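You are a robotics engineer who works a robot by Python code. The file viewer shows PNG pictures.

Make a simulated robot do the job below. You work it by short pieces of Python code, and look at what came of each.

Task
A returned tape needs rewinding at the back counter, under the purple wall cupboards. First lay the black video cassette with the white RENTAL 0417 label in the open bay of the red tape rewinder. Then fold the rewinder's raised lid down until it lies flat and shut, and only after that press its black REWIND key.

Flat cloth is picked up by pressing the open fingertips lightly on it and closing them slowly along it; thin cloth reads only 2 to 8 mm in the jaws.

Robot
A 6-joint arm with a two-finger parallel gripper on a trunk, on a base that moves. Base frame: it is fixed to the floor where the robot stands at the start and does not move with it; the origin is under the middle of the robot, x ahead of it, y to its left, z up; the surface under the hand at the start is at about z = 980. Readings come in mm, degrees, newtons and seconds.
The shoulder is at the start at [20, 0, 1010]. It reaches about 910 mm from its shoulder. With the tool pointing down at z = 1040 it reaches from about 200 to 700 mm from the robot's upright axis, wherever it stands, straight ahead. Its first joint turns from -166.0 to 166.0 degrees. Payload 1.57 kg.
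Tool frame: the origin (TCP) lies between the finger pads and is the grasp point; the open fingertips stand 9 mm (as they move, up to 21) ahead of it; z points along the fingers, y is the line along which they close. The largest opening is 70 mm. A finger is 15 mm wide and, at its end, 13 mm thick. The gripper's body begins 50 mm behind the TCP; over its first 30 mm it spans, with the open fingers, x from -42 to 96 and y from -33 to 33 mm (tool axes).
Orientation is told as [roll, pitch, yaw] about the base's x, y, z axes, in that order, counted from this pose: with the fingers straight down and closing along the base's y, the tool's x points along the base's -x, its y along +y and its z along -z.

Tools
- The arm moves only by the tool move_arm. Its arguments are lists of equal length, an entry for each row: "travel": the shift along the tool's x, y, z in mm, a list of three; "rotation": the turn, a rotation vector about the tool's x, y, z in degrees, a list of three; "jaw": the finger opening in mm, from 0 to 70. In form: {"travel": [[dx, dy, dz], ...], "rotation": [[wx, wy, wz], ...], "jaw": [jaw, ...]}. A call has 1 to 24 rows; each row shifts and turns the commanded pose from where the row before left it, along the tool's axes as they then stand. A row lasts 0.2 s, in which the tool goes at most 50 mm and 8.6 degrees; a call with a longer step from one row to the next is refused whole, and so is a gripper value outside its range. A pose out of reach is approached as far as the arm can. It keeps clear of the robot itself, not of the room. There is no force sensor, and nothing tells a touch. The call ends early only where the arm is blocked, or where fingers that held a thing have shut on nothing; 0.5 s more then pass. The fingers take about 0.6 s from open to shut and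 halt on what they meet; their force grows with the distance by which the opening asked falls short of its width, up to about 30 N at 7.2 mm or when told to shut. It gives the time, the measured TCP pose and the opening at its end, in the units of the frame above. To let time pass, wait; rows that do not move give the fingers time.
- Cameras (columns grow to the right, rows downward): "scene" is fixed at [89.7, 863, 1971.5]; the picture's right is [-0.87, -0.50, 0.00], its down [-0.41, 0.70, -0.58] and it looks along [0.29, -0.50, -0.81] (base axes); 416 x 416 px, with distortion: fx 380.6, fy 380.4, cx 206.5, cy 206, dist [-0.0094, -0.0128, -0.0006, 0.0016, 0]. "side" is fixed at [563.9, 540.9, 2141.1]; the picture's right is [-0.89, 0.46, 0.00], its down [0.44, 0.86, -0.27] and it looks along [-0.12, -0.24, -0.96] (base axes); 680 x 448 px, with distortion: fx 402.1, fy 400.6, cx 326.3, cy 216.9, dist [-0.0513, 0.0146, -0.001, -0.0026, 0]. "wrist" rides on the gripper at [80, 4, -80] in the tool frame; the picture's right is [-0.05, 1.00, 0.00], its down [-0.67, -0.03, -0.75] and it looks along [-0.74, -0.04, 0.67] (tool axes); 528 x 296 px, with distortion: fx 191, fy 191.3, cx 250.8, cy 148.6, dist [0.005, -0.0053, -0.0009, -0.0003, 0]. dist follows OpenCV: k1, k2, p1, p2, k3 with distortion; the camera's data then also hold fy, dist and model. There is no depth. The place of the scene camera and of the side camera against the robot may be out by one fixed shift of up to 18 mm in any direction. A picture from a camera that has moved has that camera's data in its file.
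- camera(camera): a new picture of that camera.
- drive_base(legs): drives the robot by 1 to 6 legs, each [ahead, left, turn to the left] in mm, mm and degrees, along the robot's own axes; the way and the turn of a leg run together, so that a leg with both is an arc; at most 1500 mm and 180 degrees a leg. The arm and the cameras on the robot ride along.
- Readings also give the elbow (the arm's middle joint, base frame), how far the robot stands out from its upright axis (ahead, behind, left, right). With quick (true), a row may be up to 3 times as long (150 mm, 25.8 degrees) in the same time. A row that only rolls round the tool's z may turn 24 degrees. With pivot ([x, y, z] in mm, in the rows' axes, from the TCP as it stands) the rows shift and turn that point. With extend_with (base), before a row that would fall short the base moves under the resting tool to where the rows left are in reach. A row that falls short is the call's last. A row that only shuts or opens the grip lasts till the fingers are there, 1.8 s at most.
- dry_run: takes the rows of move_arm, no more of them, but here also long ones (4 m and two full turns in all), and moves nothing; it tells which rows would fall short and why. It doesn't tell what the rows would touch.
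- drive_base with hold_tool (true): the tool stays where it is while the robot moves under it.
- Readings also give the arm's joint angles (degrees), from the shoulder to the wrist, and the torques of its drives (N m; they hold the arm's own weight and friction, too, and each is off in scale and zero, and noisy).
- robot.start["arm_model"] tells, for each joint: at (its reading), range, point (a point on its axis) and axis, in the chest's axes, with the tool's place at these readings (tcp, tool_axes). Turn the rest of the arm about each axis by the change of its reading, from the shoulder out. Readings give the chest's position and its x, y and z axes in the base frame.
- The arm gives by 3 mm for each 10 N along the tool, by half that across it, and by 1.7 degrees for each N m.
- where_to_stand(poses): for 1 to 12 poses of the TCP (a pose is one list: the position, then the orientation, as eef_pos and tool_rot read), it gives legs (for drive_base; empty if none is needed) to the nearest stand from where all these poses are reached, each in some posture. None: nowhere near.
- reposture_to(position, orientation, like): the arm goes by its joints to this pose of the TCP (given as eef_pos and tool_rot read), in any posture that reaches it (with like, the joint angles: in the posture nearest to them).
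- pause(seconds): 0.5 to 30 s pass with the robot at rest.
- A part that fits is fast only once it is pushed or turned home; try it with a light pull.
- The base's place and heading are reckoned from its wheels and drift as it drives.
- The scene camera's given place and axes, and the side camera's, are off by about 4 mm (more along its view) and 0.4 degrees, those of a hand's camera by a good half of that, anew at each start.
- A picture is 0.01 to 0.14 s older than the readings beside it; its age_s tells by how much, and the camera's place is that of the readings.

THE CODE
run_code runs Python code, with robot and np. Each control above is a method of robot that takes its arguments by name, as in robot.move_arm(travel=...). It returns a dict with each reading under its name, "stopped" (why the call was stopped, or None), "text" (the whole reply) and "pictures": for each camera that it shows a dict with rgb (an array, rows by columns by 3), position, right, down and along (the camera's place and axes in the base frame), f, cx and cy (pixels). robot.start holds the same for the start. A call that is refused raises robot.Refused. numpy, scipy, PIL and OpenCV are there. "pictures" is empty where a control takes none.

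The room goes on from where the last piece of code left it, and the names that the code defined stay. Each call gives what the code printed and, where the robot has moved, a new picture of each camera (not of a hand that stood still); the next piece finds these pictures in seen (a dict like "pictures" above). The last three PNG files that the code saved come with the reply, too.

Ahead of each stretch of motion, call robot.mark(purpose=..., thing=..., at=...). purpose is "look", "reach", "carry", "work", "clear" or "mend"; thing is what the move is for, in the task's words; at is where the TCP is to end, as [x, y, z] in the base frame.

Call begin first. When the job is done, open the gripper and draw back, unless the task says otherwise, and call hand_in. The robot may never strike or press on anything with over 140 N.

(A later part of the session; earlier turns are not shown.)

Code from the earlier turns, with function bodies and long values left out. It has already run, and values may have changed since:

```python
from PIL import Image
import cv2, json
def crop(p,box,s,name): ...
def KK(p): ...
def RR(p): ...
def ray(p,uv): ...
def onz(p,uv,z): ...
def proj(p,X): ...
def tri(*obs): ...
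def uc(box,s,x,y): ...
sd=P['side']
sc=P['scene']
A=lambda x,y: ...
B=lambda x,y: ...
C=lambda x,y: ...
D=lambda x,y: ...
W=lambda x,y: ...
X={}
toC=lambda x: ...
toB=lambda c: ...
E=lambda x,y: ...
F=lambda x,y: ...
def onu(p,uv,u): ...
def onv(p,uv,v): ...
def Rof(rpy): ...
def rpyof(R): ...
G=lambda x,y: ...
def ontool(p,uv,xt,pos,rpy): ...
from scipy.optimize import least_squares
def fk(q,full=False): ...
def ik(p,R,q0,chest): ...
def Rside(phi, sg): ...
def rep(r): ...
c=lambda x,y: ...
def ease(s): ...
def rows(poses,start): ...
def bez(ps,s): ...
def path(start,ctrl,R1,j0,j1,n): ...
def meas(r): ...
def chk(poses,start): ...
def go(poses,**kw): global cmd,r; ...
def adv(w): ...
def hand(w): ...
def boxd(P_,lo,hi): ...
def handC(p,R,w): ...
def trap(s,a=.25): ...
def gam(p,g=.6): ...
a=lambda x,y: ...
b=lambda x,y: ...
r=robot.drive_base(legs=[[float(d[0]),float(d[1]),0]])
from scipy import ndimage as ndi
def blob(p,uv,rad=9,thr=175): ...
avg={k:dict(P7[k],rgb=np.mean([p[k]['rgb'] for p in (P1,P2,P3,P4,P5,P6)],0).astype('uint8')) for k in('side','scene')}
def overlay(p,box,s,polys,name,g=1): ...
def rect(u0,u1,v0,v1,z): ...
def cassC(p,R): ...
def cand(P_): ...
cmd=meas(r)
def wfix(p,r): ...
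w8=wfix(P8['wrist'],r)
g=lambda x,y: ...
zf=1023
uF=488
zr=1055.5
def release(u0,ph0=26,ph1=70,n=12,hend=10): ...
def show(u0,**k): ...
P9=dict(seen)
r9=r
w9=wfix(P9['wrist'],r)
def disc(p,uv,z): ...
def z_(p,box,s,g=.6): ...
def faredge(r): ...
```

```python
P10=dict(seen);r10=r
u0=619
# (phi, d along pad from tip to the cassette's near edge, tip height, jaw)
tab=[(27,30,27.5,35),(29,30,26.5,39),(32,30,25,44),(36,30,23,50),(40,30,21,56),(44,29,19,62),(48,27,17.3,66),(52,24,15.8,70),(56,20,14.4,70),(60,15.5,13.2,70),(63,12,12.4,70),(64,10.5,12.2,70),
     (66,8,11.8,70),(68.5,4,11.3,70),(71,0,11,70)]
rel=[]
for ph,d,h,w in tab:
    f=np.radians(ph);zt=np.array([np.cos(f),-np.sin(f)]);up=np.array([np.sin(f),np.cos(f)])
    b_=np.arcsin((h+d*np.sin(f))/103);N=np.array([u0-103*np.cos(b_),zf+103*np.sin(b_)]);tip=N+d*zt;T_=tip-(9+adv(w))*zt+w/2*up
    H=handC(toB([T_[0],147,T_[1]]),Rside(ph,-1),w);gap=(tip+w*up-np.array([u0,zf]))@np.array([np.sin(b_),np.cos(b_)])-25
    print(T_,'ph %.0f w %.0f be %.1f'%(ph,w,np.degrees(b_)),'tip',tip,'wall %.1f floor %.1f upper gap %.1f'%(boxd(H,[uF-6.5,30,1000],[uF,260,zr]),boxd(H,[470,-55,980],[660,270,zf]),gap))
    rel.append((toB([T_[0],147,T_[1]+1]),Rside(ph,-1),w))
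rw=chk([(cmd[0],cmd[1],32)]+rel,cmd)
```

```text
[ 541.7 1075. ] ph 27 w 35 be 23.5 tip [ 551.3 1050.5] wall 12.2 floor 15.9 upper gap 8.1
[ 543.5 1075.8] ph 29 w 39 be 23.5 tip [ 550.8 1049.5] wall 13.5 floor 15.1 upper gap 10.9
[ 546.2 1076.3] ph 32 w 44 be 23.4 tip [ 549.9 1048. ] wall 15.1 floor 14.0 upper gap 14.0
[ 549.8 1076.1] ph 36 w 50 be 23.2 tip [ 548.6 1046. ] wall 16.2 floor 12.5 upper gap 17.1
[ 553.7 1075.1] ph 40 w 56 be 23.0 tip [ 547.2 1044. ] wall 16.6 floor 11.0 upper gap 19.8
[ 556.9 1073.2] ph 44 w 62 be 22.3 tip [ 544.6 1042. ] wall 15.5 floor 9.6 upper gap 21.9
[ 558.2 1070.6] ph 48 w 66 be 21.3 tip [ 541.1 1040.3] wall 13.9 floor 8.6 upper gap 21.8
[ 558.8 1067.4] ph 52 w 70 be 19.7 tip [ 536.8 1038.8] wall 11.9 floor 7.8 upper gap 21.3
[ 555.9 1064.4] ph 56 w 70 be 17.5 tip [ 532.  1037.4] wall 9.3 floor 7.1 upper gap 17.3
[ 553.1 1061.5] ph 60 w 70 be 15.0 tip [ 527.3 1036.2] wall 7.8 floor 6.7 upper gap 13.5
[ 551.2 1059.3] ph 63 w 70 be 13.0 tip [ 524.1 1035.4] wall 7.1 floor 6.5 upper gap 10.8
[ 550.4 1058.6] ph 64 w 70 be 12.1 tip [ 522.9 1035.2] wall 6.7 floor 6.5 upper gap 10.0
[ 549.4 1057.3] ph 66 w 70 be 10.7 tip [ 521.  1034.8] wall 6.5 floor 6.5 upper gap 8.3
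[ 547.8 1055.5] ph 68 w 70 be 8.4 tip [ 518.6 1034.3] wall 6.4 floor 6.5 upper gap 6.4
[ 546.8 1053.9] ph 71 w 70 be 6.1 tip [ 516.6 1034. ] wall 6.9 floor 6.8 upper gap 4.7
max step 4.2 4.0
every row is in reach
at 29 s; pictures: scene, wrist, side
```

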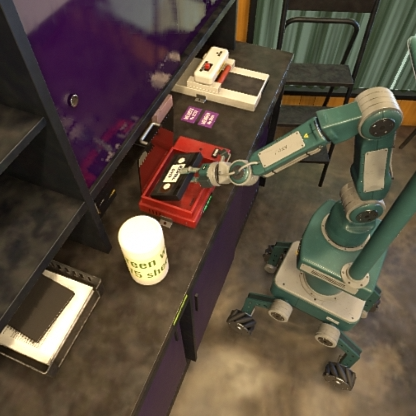

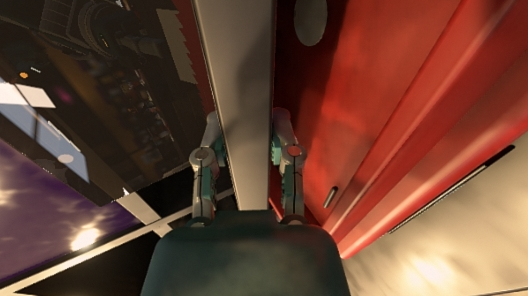

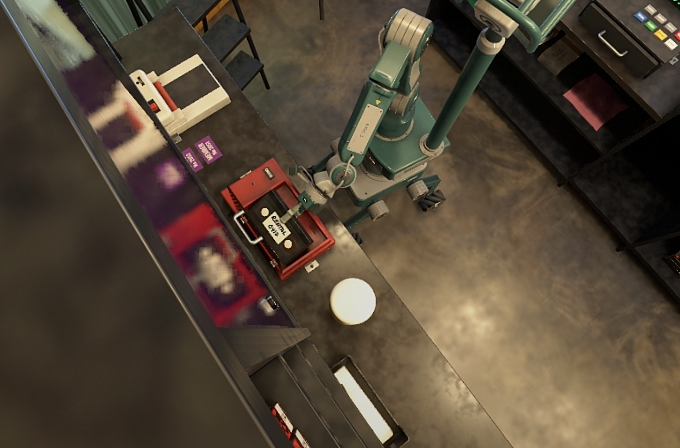

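```python
robot.mark(purpose='carry',thing='black video cassette with the white RENTAL 0417 label',at=rel[-1][0].tolist())
go([(cmd[0],cmd[1],31)]+rel[:12])
crop(gam(r['pictures']['wrist'],.6),(0,0,528,296),2.5,'a.png')
crop(gam(r['pictures']['side'],.8),(210,150,345,290),7,'b.png')
crop(gam(r['pictures']['scene'],.8),(125,95,240,235),7,'c.png')
```

```text
t 31.7 stopped None C [ 549.8  144.6 1059.5] rot [-26.3, 0.0, 98.7] w 69.8 
 q [-27.2, 15.2, 0.0, 99.9, -12.4, 40.4, -63.6] tq [-0.96, -12.88, -0.65, -12.22, -0.07, -1.03, -0.06] base [-1.9, -4.4, 0.3]
 err [-0.6 -2.4 -0.1] [ 0.  -0.3  0.1]
Traceback (most recent call last):
  File "code31", line 4, in <module>
    crop(gam(r['pictures']['wrist'],.6),(0,0,528,296),2.5,'a.png')
             ~~~~~~~~~~~~~^^^^^^^^^
KeyError: 'wrist'
at 32 s; pictures: scene, wrist, side
```

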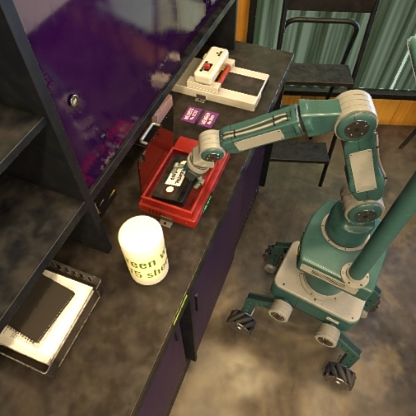

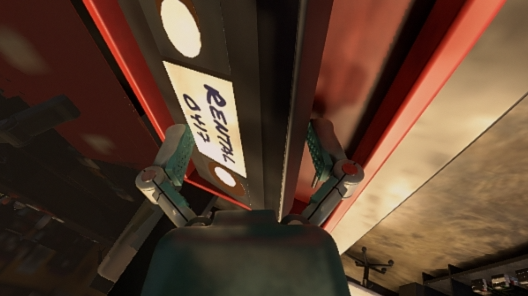

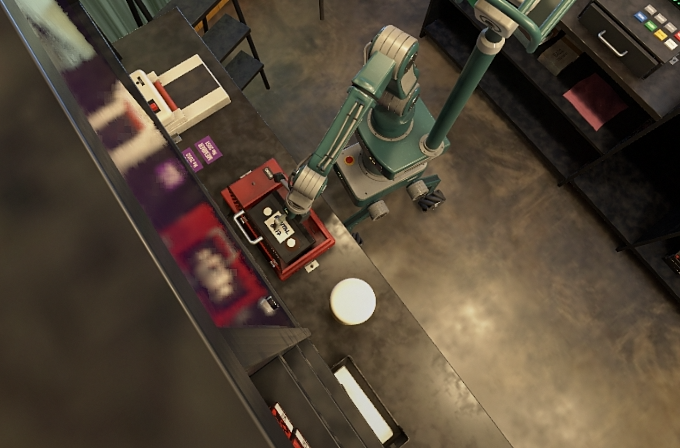

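```python
P11=dict(seen);r11=r;w11=wfix(P11['wrist'],r)
crop(gam(w11,.6),(0,0,528,296),2.5,'a.png')
crop(gam(P11['side'],.8),(210,150,345,290),7,'b.png')
crop(gam(P11['scene'],.8),(125,95,240,235),7,'c.png')
for n,(s1,s2) in {'hub1':((268,211),(183,163)),'hub2':((291,243),(169,189))}.items():
    try:
        o1=blob(P11['side'],s1,thr=120);o2=blob(P11['scene'],s2,thr=150);x,e=tri(o1,o2);print(n,toC(x),np.round(e,1),o1[1],o2[1])
    except Exception as ex: print(n,'fail')
```

```text
hub1 [ 588.    98.7 1062.2] [1. 1.] (np.float64(267.1969835466179), np.float64(211.030723136299)) (np.float64(183.33424908424908), np.float64(162.03937728937728))
hub2 [ 585.5  210.1 1057. ] [1.7 1.7] (np.float64(290.7286030061892), np.float64(242.21472148541113)) (np.float64(169.42774899251583), np.float64(188.7836787564767))
at 32 s; pictures: a.png, b.png, c.png
```

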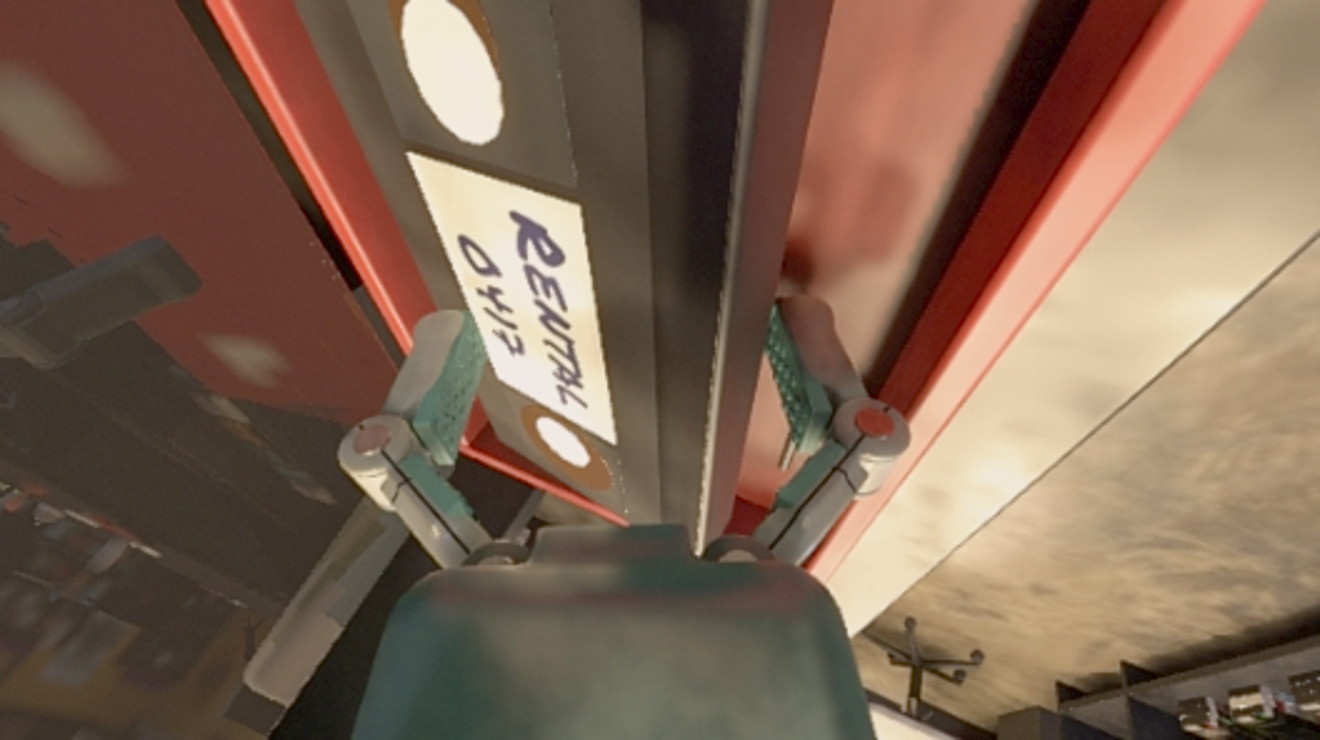

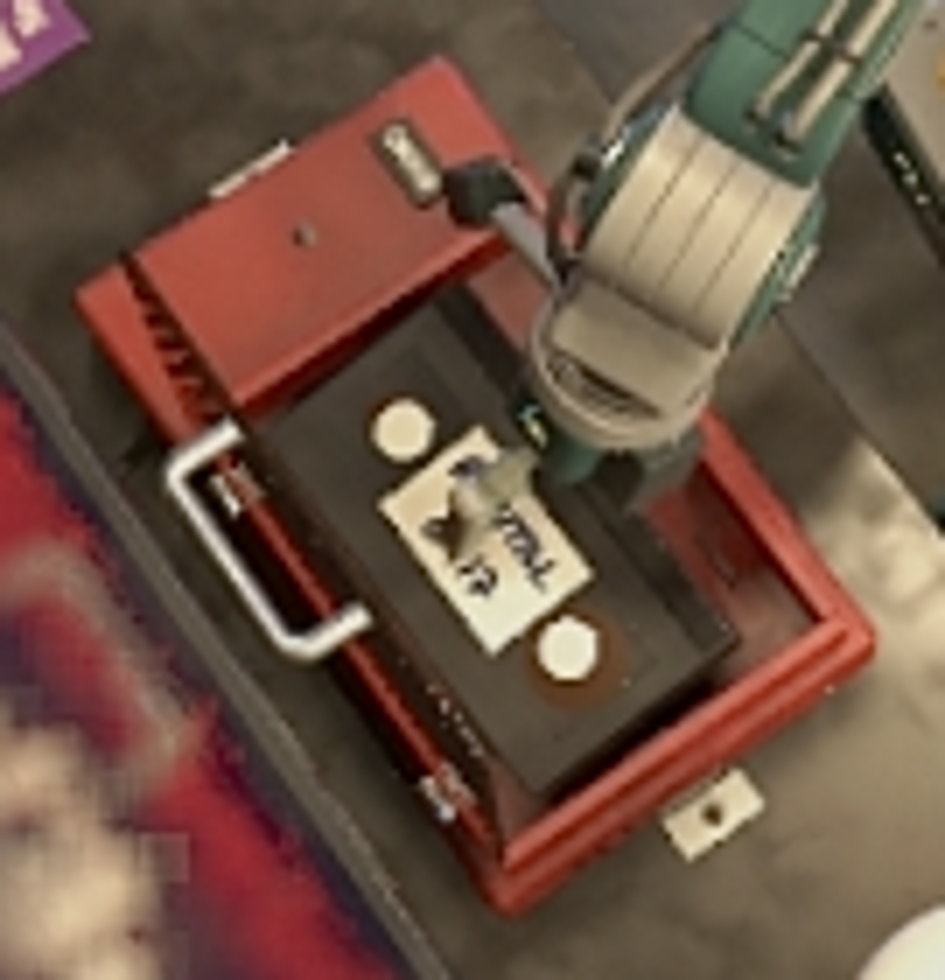

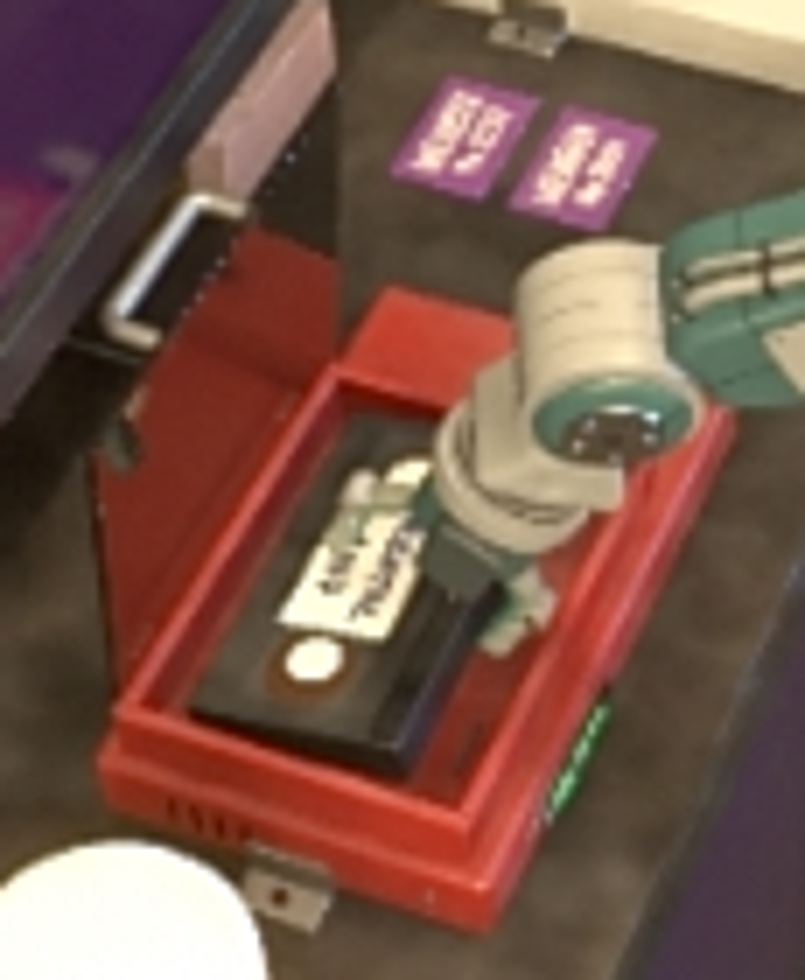

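```python
w10=wfix(P10['wrist'],r10)
Image.fromarray(np.vstack([np.hstack([z_(w8,(110,150,190,220),8),z_(w9,(55,170,135,240),8)])])).save('a.png')
Image.fromarray(np.vstack([z_(w8,(0,30,220,230),4,.55)])).save('b.png')
Image.fromarray(np.hstack([z_(avg['scene'],(130,90,185,205),8,.55),z_(avg['side'],(215,172,295,287),8,.55)])).save('c.png')
```

```text
at 32 s; pictures: a.png, b.png, c.png
```

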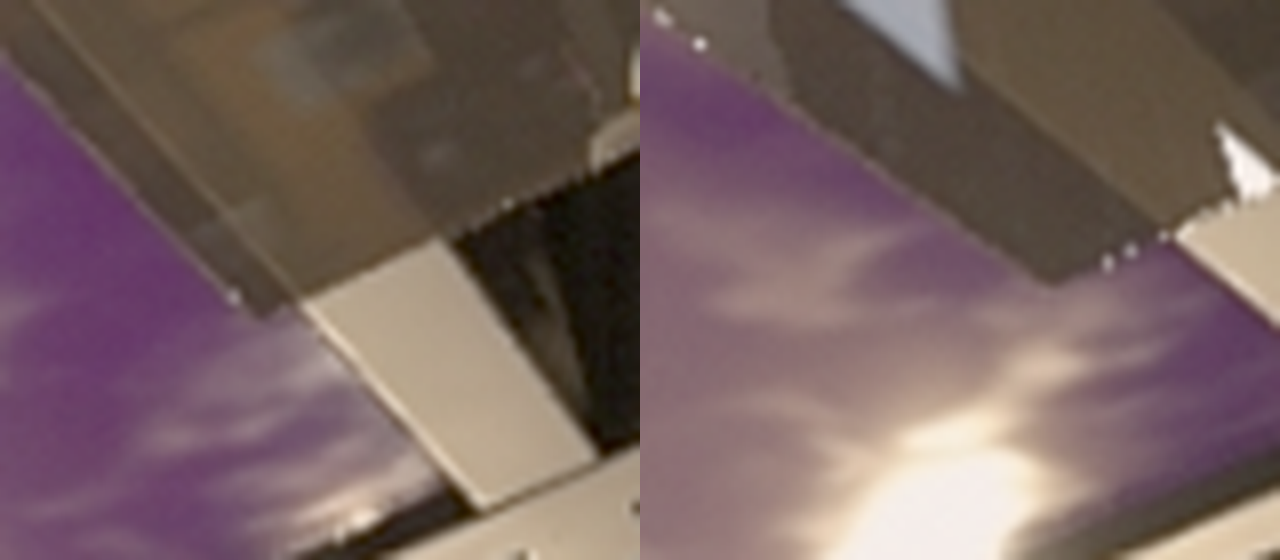

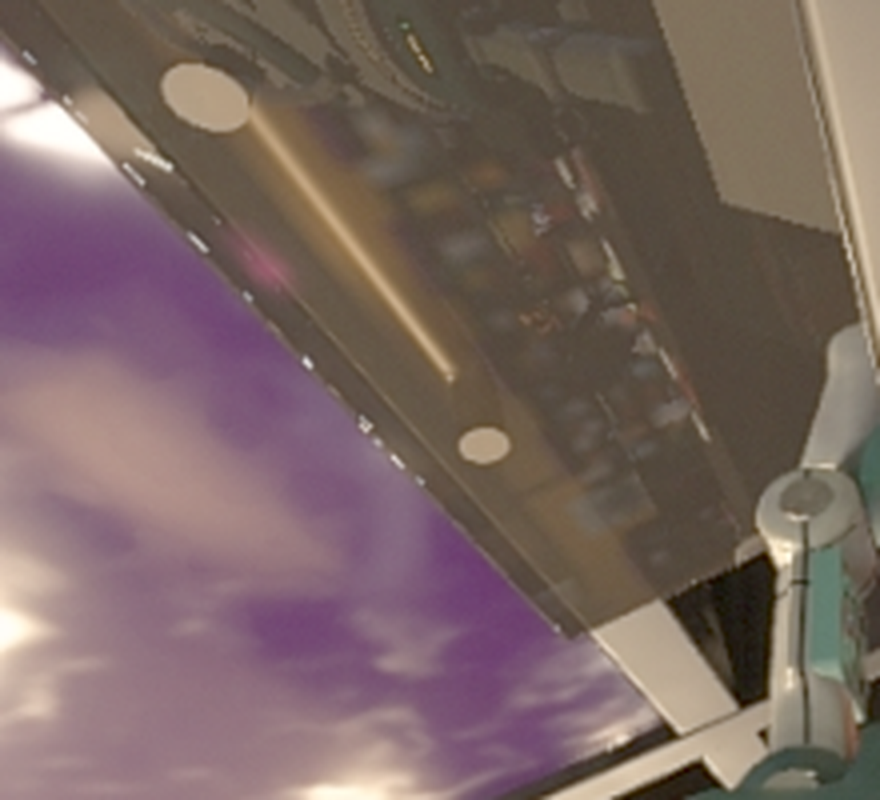

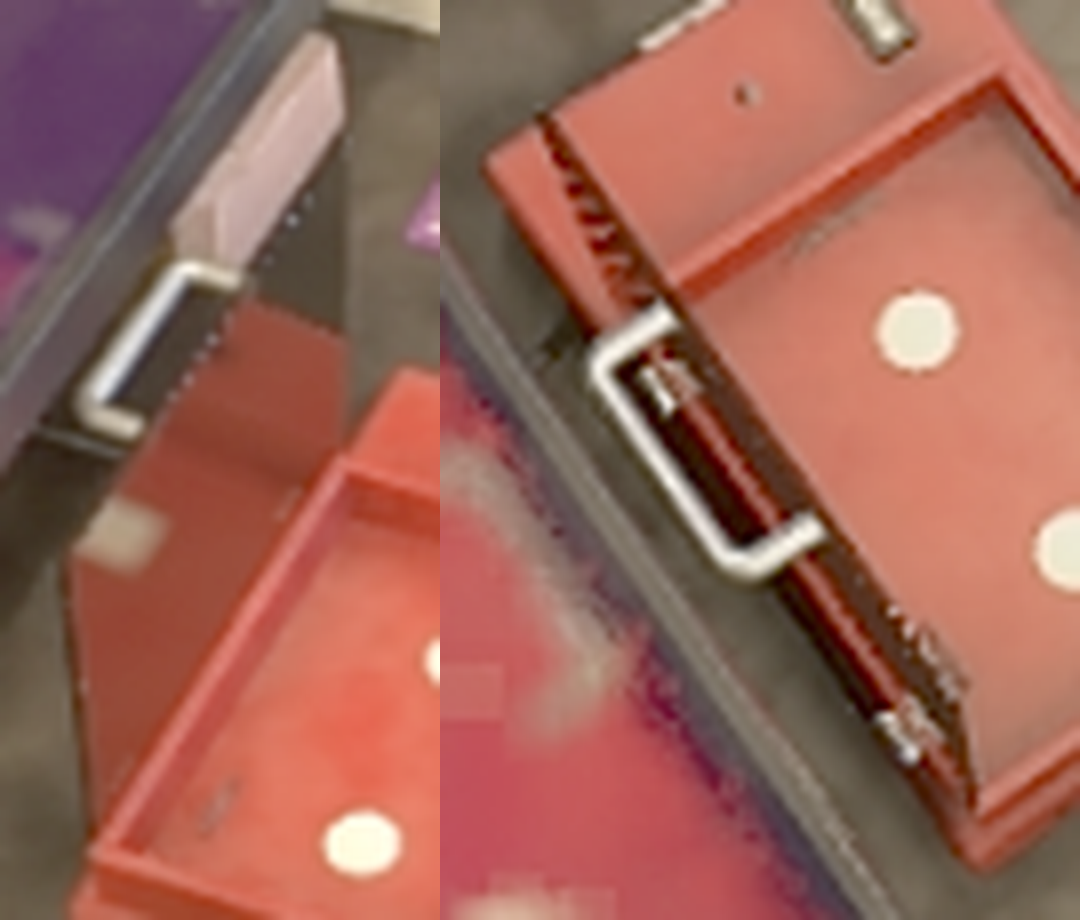

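```python
OFF=np.array([7.2,7.5,1.0])
def ffix(p):
    q=dict(p);q['position']=np.array(p['position'])-toB(OFF);return q
fs,fd=ffix(sc),ffix(sd)
s_=lambda x,y:(fs,uc((130,90),8,x,y)); d_=lambda x,y:(fd,uc((215,172),8,x-440,y))
a8=(w8,uc((110,150),8,262,320));a9=(w9,uc((55,170),8,1050-640,288))
for n,v in {'TL wrist':(a8,a9),'TL all':(a8,a9,s_(70,556),d_(968,692)),'TL fixed':(s_(70,556),d_(968,692)),'TR':(s_(348,122),d_(552,108)),'bar R':(s_(186,270),d_(598,362)),'bar L':(s_(86,405),d_(742,568))}.items():
    x,e=tri(*v);print(n,toC(x),np.round(e,1))
print('left edge',onv(*a8,258),onv(w8,uc((110,150),8,590,172),258),onv(*s_(70,556),258),onv(*s_(92,830),258))
print('hinges',toC(onz(*d_(665,385),1060)),toC(onz(*d_(905,735),1060)))
print('cupboard lower edge',onv(w8,uc((110,150),8,482,510),425),onv(w8,uc((110,150),8,598,455),425))
print('key',toC(X['key'])-OFF)
```

```text
TL wrist [ 626.1  255.4 1223.6] [0.4 0.4]
TL all [ 627.8  257.6 1224.8] [0.5 0.5 2.5 2.7]
TL fixed [ 627.4  258.2 1226.4] [2.5 2.5]
TR [ 627.3   40.1 1237.4] [0.1 0.1]
bar R [ 660.8  107.7 1213.2] [2.3 2.3]
bar L [ 660.   187.1 1218.2] [2.1 2.1]
left edge [ 627.7  258.  1224.5] [ 631.2  258.  1174.4] [ 630.7  258.  1223.3] [ 647.   258.  1066.5]
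hinges [ 649.3   71.  1060. ] [ 650.2  222.1 1060. ]
cupboard lower edge [ 683.9  425.  1243. ] [ 684.9  425.  1213.4]
key [ 510.9  -16.7 1027.8]
at 32 s; pictures: none, as the robot has not moved
```

```python
ps=[(p+toB([0,0,-1.5]),R,w) for p,R,w in rel[12:]]
pe=toC(ps[-1][0]);R71=Rside(71,-1)
ps+=[(toB(pe+[-1.8,0,0]),R71,70),(toB(pe+[-3,0,2]),R71,70)]
up_=path((ps[-1][0],R71),[pe+[-16,0,42],[540,160,1140]],Rside(68,-1),70,70,6)
for x in ps+up_:
    H=handC(*x);print(toC(x[0]),'wall %.1f cass %.1f'%(boxd(H,[uF-6.5,30,1000],[uF,260,zr]),boxd(H,[517,50,1023],[620,240,1048])))
robot.mark(purpose='clear',thing='black video cassette with the white RENTAL 0417 label',at=toB([540,160,1140]).tolist())
go(ps+up_)
```

```text
[ 549.4  147.  1056.8] wall 6.1 cass -4.0
[ 547.8  147.  1055. ] wall 5.9 cass -1.6
[ 546.8  147.  1053.4] wall 6.4 cass 0.4
[ 545.   147.  1053.4] wall 5.2 cass 2.2
[ 543.8  147.  1055.4] wall 5.2 cass 3.4
[ 541.9  147.1 1061.4] wall 5.0 cass 5.1
[ 538.5  147.9 1076.5] wall 6.8 cass 11.7
[ 536.3  150.2 1096.6] wall 17.1 cass 29.7
[ 536.7  154.1 1117.2] wall 36.6 cass 48.6
[ 538.8  158.1 1133.4] wall 52.6 cass 62.4
[ 540.  160. 1140.] wall 59.2 cass 68.1
t 34.3 stopped None C [ 539.8  160.8 1140.1] rot [-22.0, 0.1, 98.6] w 69.8 
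 q [-28.6, 13.5, 0.0, 88.0, -8.8, 58.0, -66.6] tq [-0.9, -12.24, -0.81, -11.53, -0.18, -0.76, -0.02] base [-1.9, -4.4, 0.3]
 err [-0.2  0.8  0.1] [-0.1 -0.   0. ]
at 34 s; pictures: scene, wrist, side
```

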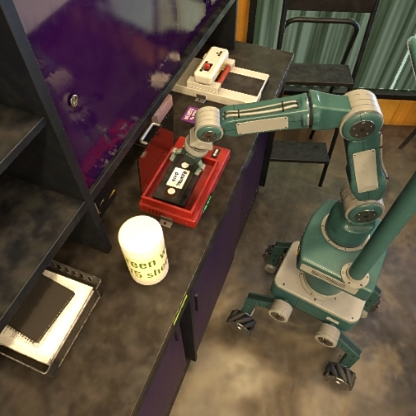

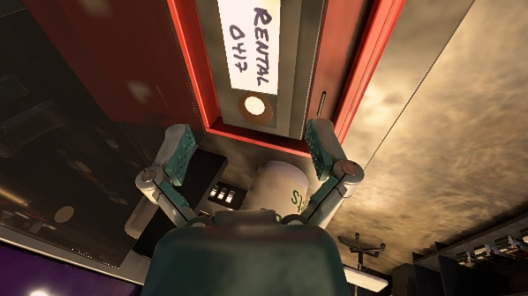

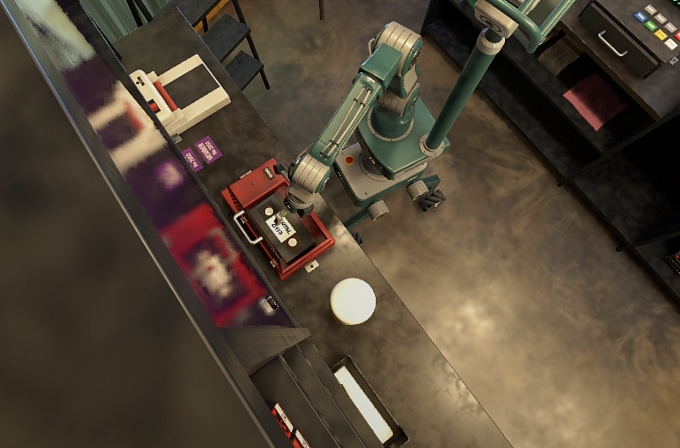

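```python
P12=dict(seen);r12=r;w12=wfix(P12['wrist'],r)
crop(gam(w12,.6),(150,0,420,180),5,'a.png')
crop(gam(P12['side'],.8),(210,150,345,290),7,'b.png')
crop(gam(P12['scene'],.8),(125,95,240,235),7,'c.png')
for n,(s1,s2) in {'hub1':((269,211),(184,165)),'hub2':((292,242),(171,191))}.items():
    try:
        o1=blob(P12['side'],s1,thr=120);o2=blob(P12['scene'],s2,thr=150);x,e=tri(o1,o2);print(n,toC(x),np.round(e,1))
    except Exception as ex: print(n,'fail')
```

```text
hub1 [ 584.9   97.5 1049.8] [1.8 1.8]
hub2 [ 581.4  209.6 1049.3] [1.6 1.6]
at 34 s; pictures: a.png, b.png, c.png
```

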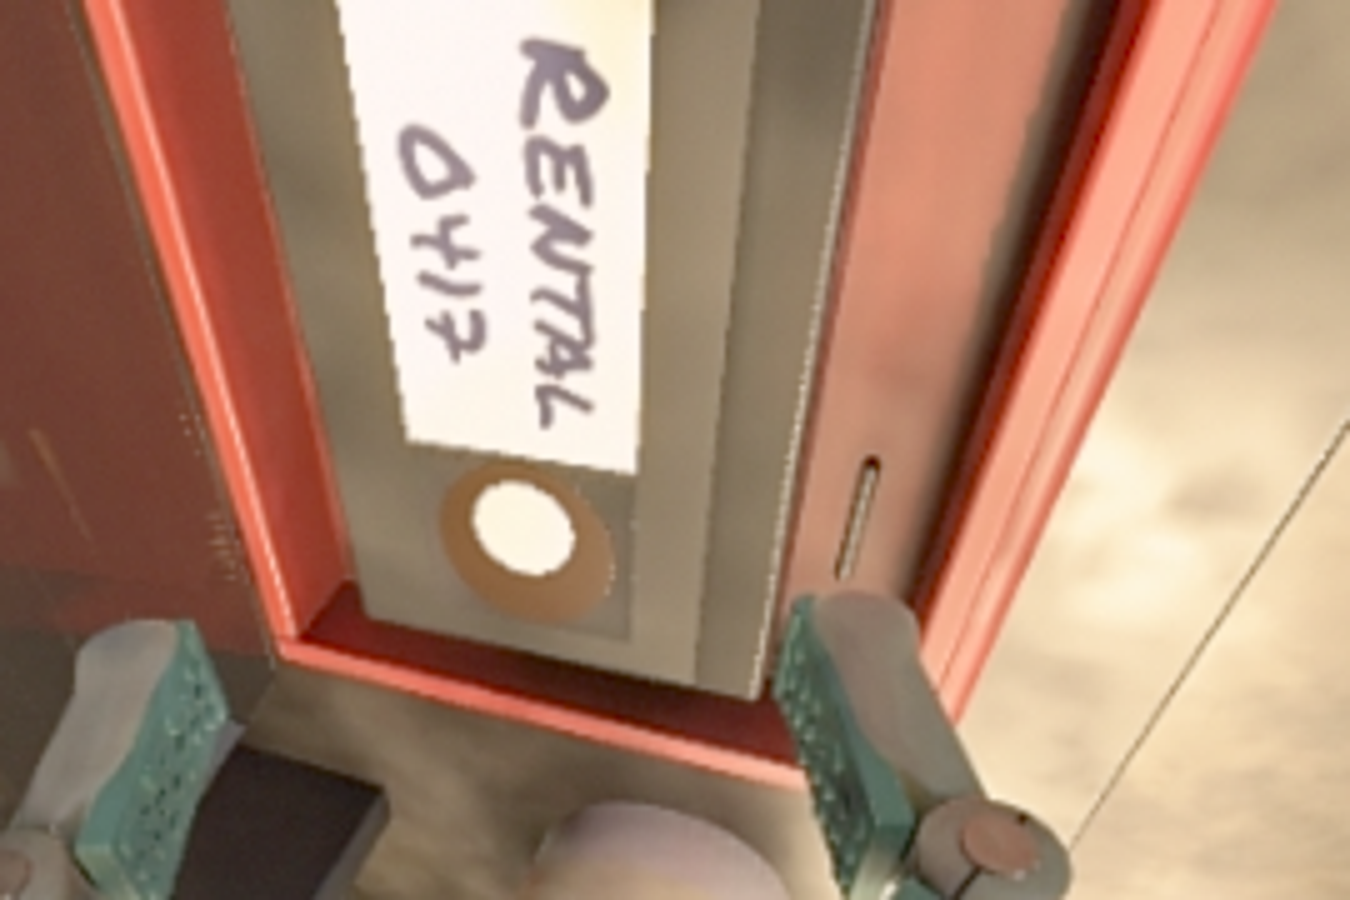

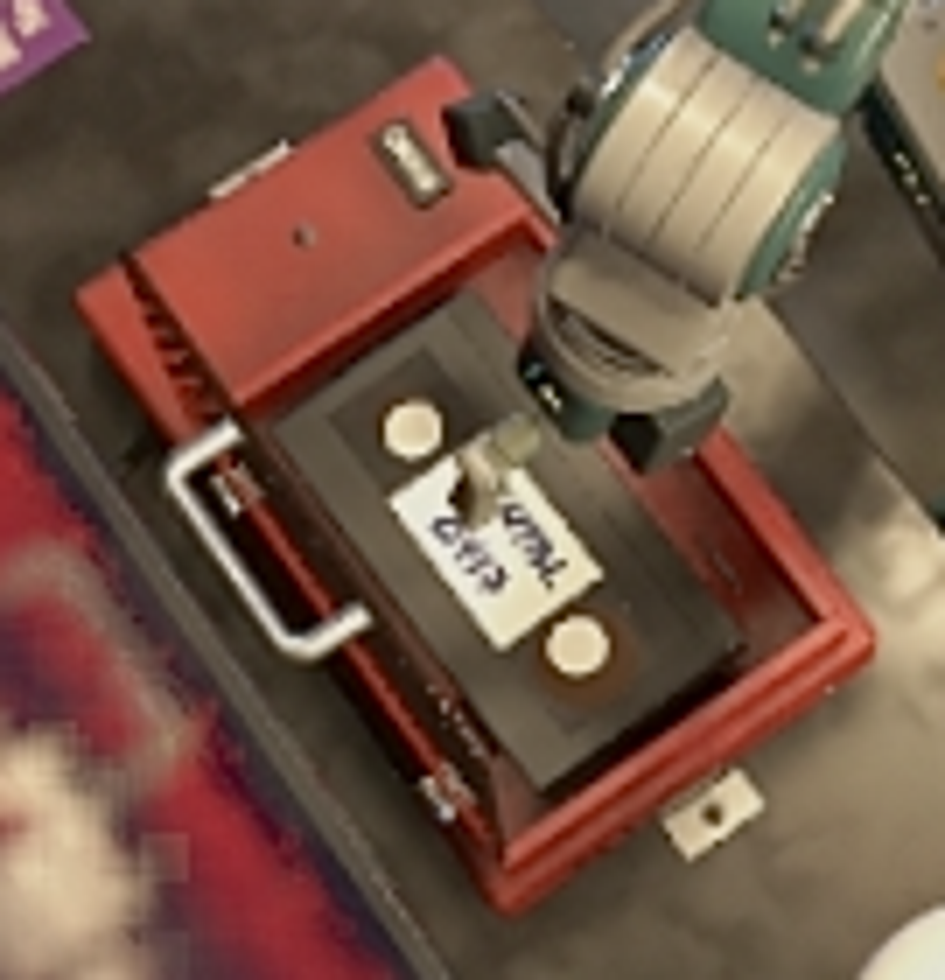

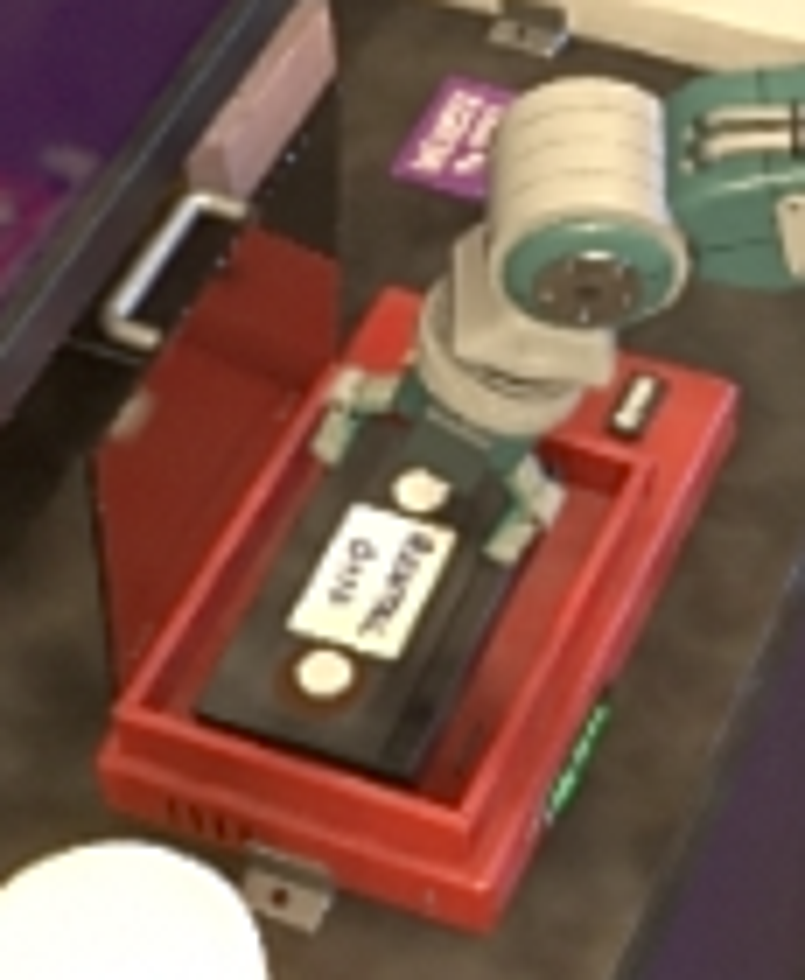

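```python
g=lambda x,y:(w12,uc((150,0),5,x,y))
cs=[toC(onz(*g(*xy),1048)) for xy in ((369,617),(757,700),(224,0),(870,0))];print(cs)
Hh=np.array([648,1058.]);LL=168
def lidd(P_,al,v0=36,v1=258):
    a_=np.radians(al);e=np.array([-np.cos(a_),np.sin(a_)]);n_=np.array([np.sin(a_),np.cos(a_)])
    D_=P_[:,[0,2]]-Hh;L_=np.c_[D_@e,P_[:,1],D_@n_]
    return boxd(L_,[0,v0,-2],[LL,v1,3]),boxd(L_,[148,102,0],[160,192,36])
R65=Rside(65,-1)
ps=path(cmd,[[555,200,1255],[614,226,1256]],R65,70,70,11)
ps=[(p,R,max(32,70-6*i)) for i,(p,R,w) in enumerate(ps)]
ps=[(p,R,w if w>36 else 32) for p,R,w in ps]
ok=True
for x in ps:
    H=handC(*x);v_=lidd(H,83)+(boxd(H,[682,-500,1210],[900,450,2000]),);print(toC(x[0]),x[2],np.round(v_));ok&=min(v_)>10
rw=chk(ps,cmd)
if ok and cs[0][0]<623:
    robot.mark(purpose='reach',thing="rewinder's raised lid",at=toB([627,226,1226]).tolist())
    go(ps)
```

```text
[array([ 620.8,  245.2, 1048. ]), array([ 517.9,  242.2, 1048. ]), array([ 624.4,  113.7, 1048. ]), array([ 521.8,  111.5, 1048. ])]
[ 540.7  161.9 1145.3] 70 [ 45.  54. 106.]
[ 542.9  166.9 1159.2] 64 [ 43.  52. 103.]
[ 546.9  174.1 1178.2] 58 [39. 45. 95.]
[ 553.   182.8 1198.8] 52 [33. 35. 87.]
[ 561.2  191.9 1218.1] 46 [25. 27. 81.]
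[ 571.2  200.9 1233.9] 40 [17. 23. 73.]
[ 582.5  209.1 1245.1] 32 [16. 26. 65.]
[ 593.9  216.  1251.8] 32 [18. 31. 53.]
[ 604.1  221.4 1255. ] 32 [19. 34. 43.]
[ 611.3  224.8 1255.9] 32 [20. 37. 36.]
[ 614.  226. 1256.] 32 [19. 36. 33.]
max step 23.2 0.4
every row is in reach
t 37.0 stopped None C [ 613.4  226.1 1256.2] rot [-25.0, 0.0, 98.7] w 31.6 
 q [-32.7, 33.7, 0.0, 39.2, -10.0, 84.0, -66.8] tq [-1.21, -16.6, -0.64, -10.86, -0.31, -0.65, -0.05] base [-1.9, -4.5, 0.3]
 err [-0.6  0.1  0.2] [-0.   0.   0.1]
at 37 s; pictures: scene, wrist, side
```

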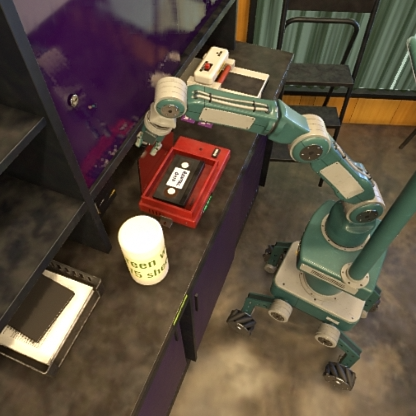

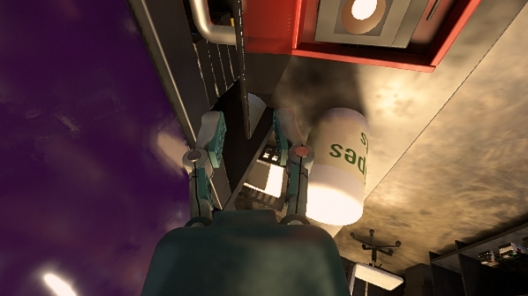

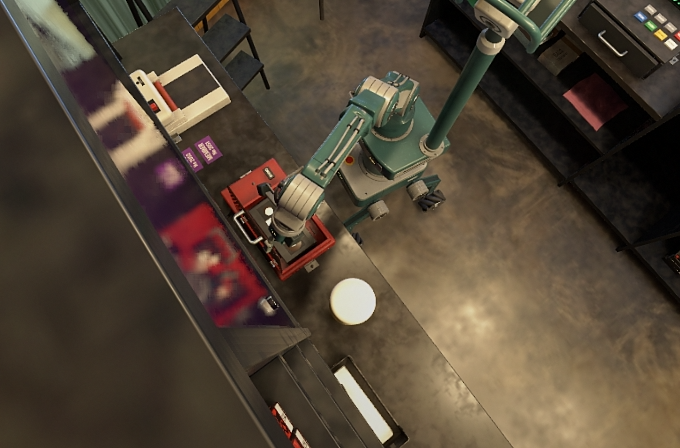

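```python
P13=dict(seen);r13=r;w13=wfix(P13['wrist'],r)
crop(gam(w13,.55),(170,0,350,180),6,'a.png')
crop(gam(w12,.5),(90,100,230,290),5,'b.png')
print(toC(tri((w13,(250,139)),a8,a9)[0]),toC(onz(w13,(245,139),1225)),toC(onz(w13,(235,0),1225)),toC(onz(w13,(242,0),1225)))
print(toC(tri((w13,(292,55)),g(279,660))[0]))
```

```text
[ 628.8  259.5 1225.6] [ 633.3  263.  1225. ] [ 630.7  166.8 1225. ] [ 626.9  166.6 1225. ]
[ 642.7  257.  1061.4]
at 37 s; pictures: a.png, b.png
```

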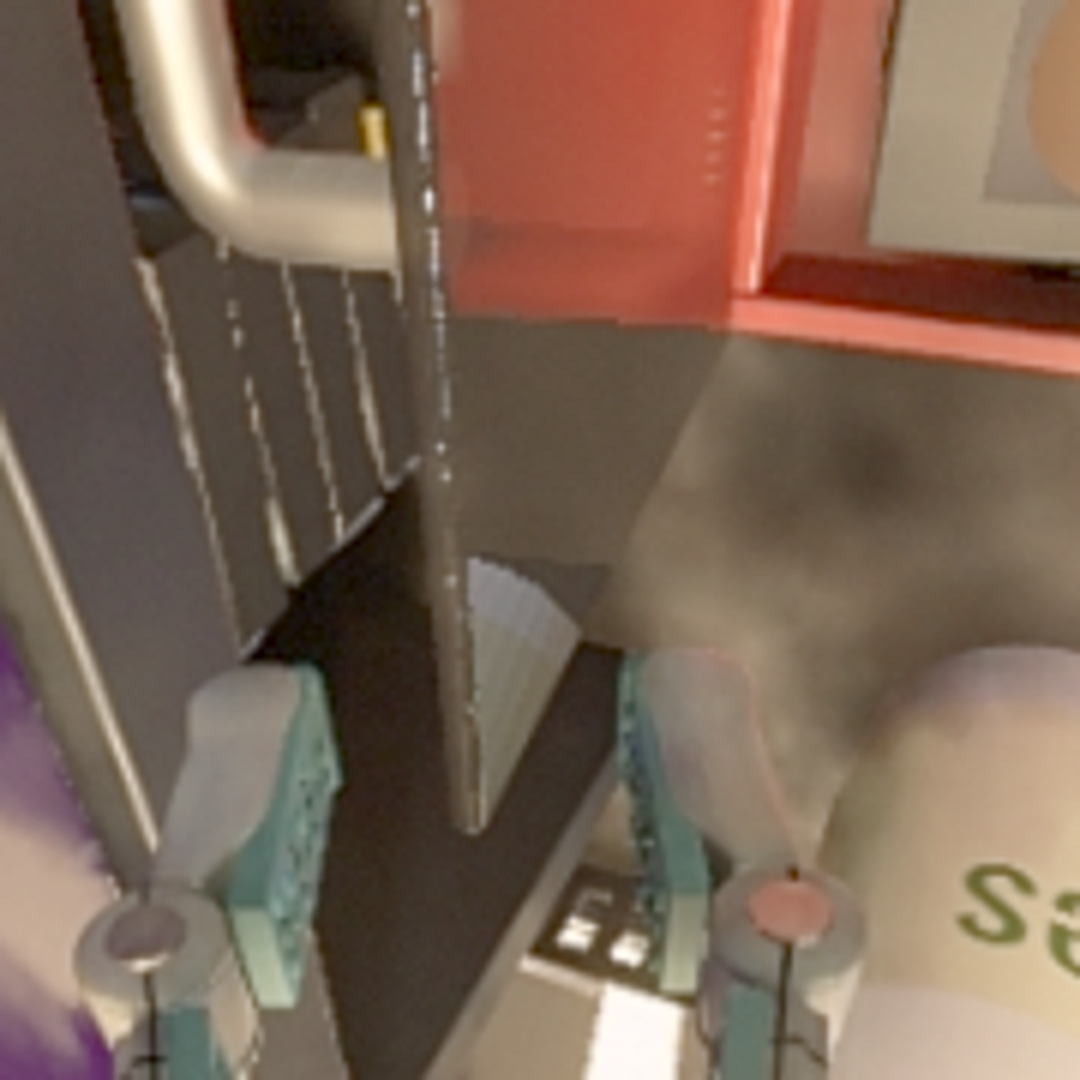

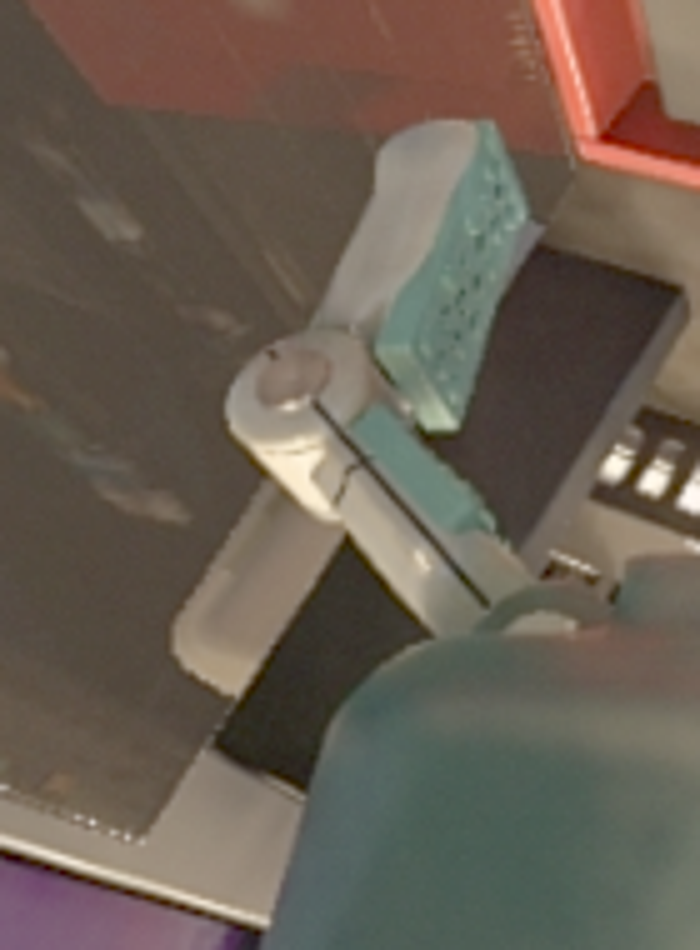

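```python
Hh=np.array([649,1058.])
def lidpose(a,ph,rho=150,w=32,v=226):
    a_=np.radians(a);f=np.radians(ph);zt=np.array([np.cos(f),-np.sin(f)]);up=np.array([np.sin(f),np.cos(f)])
    tip=Hh+rho*np.array([-np.cos(a_),np.sin(a_)]);T_=tip-(9+adv(w))*zt-w/2*up
    return (toB([T_[0],v,T_[1]]),Rside(ph,-1),w)
p0=lidpose(89,65,156)
ps1=path(cmd,[toC(p0[0])],R65,32,32,4)
ps2=[]
for i in range(1,15):
    s=float(trap(i/14,.25));ps2.append(lidpose(89-49*s,65-20*s**1.5,156-6*min(1,s*2)))
for x in ps1: print(toC(x[0]),np.round(lidd(handC(*x),83.5)),round(boxd(handC(*x),[682,-500,1210],[900,450,2000])))
rw=chk(ps1+ps2,cmd)
robot.mark(purpose='reach',thing="rewinder's raised lid",at=p0[0].tolist())
go(ps1)
robot.mark(purpose='work',thing="rewinder's raised lid",at=lidpose(0,48)[0].tolist())
go(ps2)
```

```text
[ 615.5  226.  1251.2] [16. 34.] 32
[ 618.7  226.  1240.7] [10. 29.] 29
[ 621.8  226.  1230.2] [ 8. 27.] 25
[ 623.3  226.  1225.4] [ 7. 26.] 24
max step 13.1 2.5
every row is in reach
t 38.1 stopped None C [ 623.4  227.  1224.8] rot [-25.1, 0.0, 98.6] w 31.6 
 q [-32.3, 32.9, 0.0, 45.7, -10.0, 78.3, -66.1] tq [-1.17, -16.59, -0.81, -11.59, -0.32, -0.67, -0.02] base [-1.9, -4.4, 0.3]
 err [ 0.1  1.  -0.6] [ 0.  -0.1 -0. ]
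t 41.2 stopped None C [ 507.8  225.6 1155.7] rot [-45.2, 0.1, 98.8] w 31.6 
 q [-41.6, 5.2, 0.0, 102.8, -38.5, 38.5, -33.4] tq [-0.98, -10.97, -0.72, -12.25, -0.63, -0.86, -0.04] base [-1.9, -4.4, 0.3]
 err [-0.8 -0.4 -1.6] [-0.1 -0.2  0.2]
at 41 s; pictures: scene, wrist, side
```

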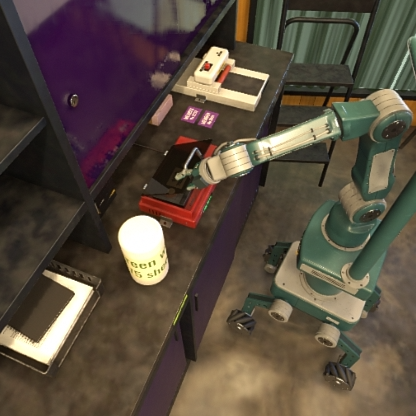

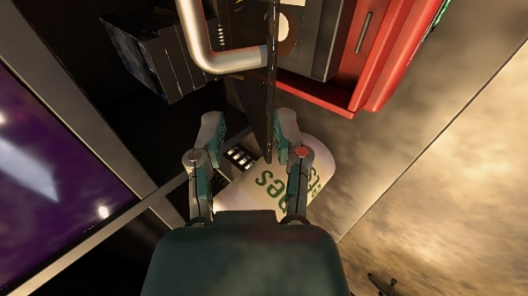

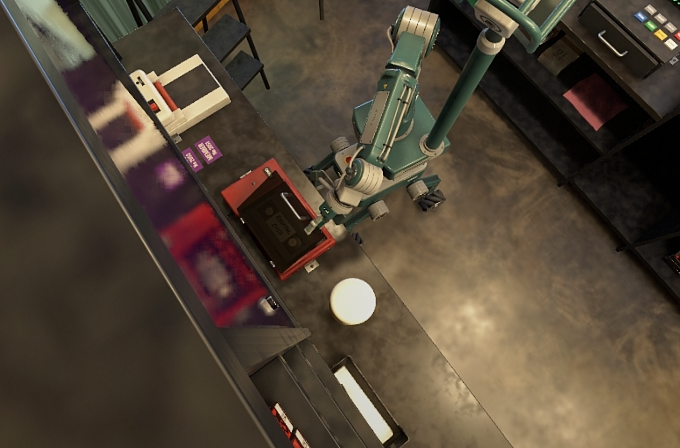

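```python
P14=dict(seen);r14=r;w14=wfix(P14['wrist'],r)
crop(gam(w14,.55),(170,0,400,180),5,'a.png')
e=onv(w14,(270,163),259);print('edge',e,np.linalg.norm(e[[0,2]]-Hh),np.degrees(np.arctan2(e[2]-Hh[1],Hh[0]-e[0])))
print('wall corner',toC(tri((w14,(352,119)),(w13,(432,71)),(w8,(344,236)))[0]))
def tips(r):
    p,R=meas(r);w=r['gripper_width'];return toC(np.array([[0,w/2,9+adv(w)],[0,-w/2,9+adv(w)]])@R.T+p)
print(tips(r))
for xy in ((275,109),(222,111)): print(ontool(w14,xy,7.5,r['eef_pos'],r['tool_rot']))
```

```text
edge [ 501.9  259.  1140.5] 168.6710045095044 29.29055307288075
wall corner [ 481.6  259.3 1052.3]
[[ 511.   225.6 1130.3]
 [ 533.2  225.7 1152.8]]
[ 7.5 17.9 17.7]
[  7.5 -15.8  18.1]
at 41 s; pictures: a.png
```

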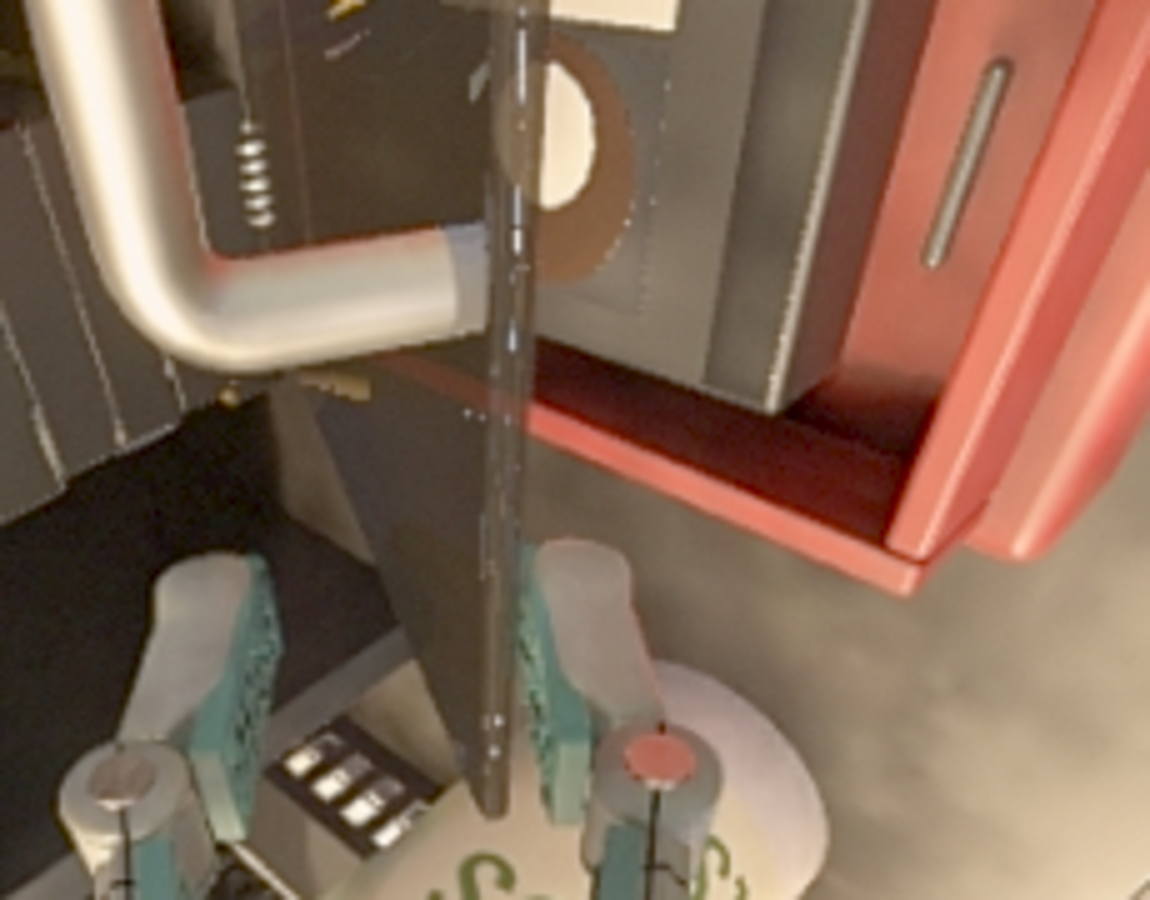

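```python
def lowpose(tip,ph=45,w=32,v=226):
    f=np.radians(ph);zt=np.array([np.cos(f),-np.sin(f)]);up=np.array([np.sin(f),np.cos(f)])
    T_=np.array(tip)-(9+adv(w))*zt+w/2*up;return (toB([T_[0],v,T_[1]]),Rside(ph,-1),w)
pol=[(27,156),(24.5,156.3),(21,156.8),(17,157.4),(13,158),(9.3,159),(6.2,160),(3.8,162),(2.0,165),(0.6,169),(-0.3,173),(-0.6,175)]
ps=[lowpose(Hh+rho*np.array([-np.cos(np.radians(a_)),np.sin(np.radians(a_))])) for a_,rho in pol]
print([round(boxd(handC(*x),[481.6,30,1000],[uF,260,zr]),1) for x in ps])
rw=chk(ps,cmd)
robot.mark(purpose='work',thing="rewinder's raised lid",at=ps[-1][0].tolist())
go(ps);print(tips(r))
```

```text
[np.float64(65.4), np.float64(58.9), np.float64(49.8), np.float64(39.3), np.float64(28.8), np.float64(19.0), np.float64(10.6), np.float64(5.3), np.float64(6.7), np.float64(4.6), np.float64(5.8), np.float64(7.6)]
max step 11.0 0.0
every row is in reach
t 43.9 stopped None C [ 470.9  226.8 1080.8] rot [-45.2, 0.1, 98.8] w 31.6 
 q [-44.6, 4.4, 0.0, 116.4, -53.2, 31.5, -14.1] tq [-0.89, -9.5, -0.78, -11.42, -0.54, -0.23, -0.07] base [-1.9, -4.4, 0.3]
 err [-0.2  0.8 -0.9] [-0.1 -0.2  0.2]
[[ 474.   226.8 1055.4]
 [ 496.3  226.9 1077.9]]
at 44 s; pictures: scene, wrist, side
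```

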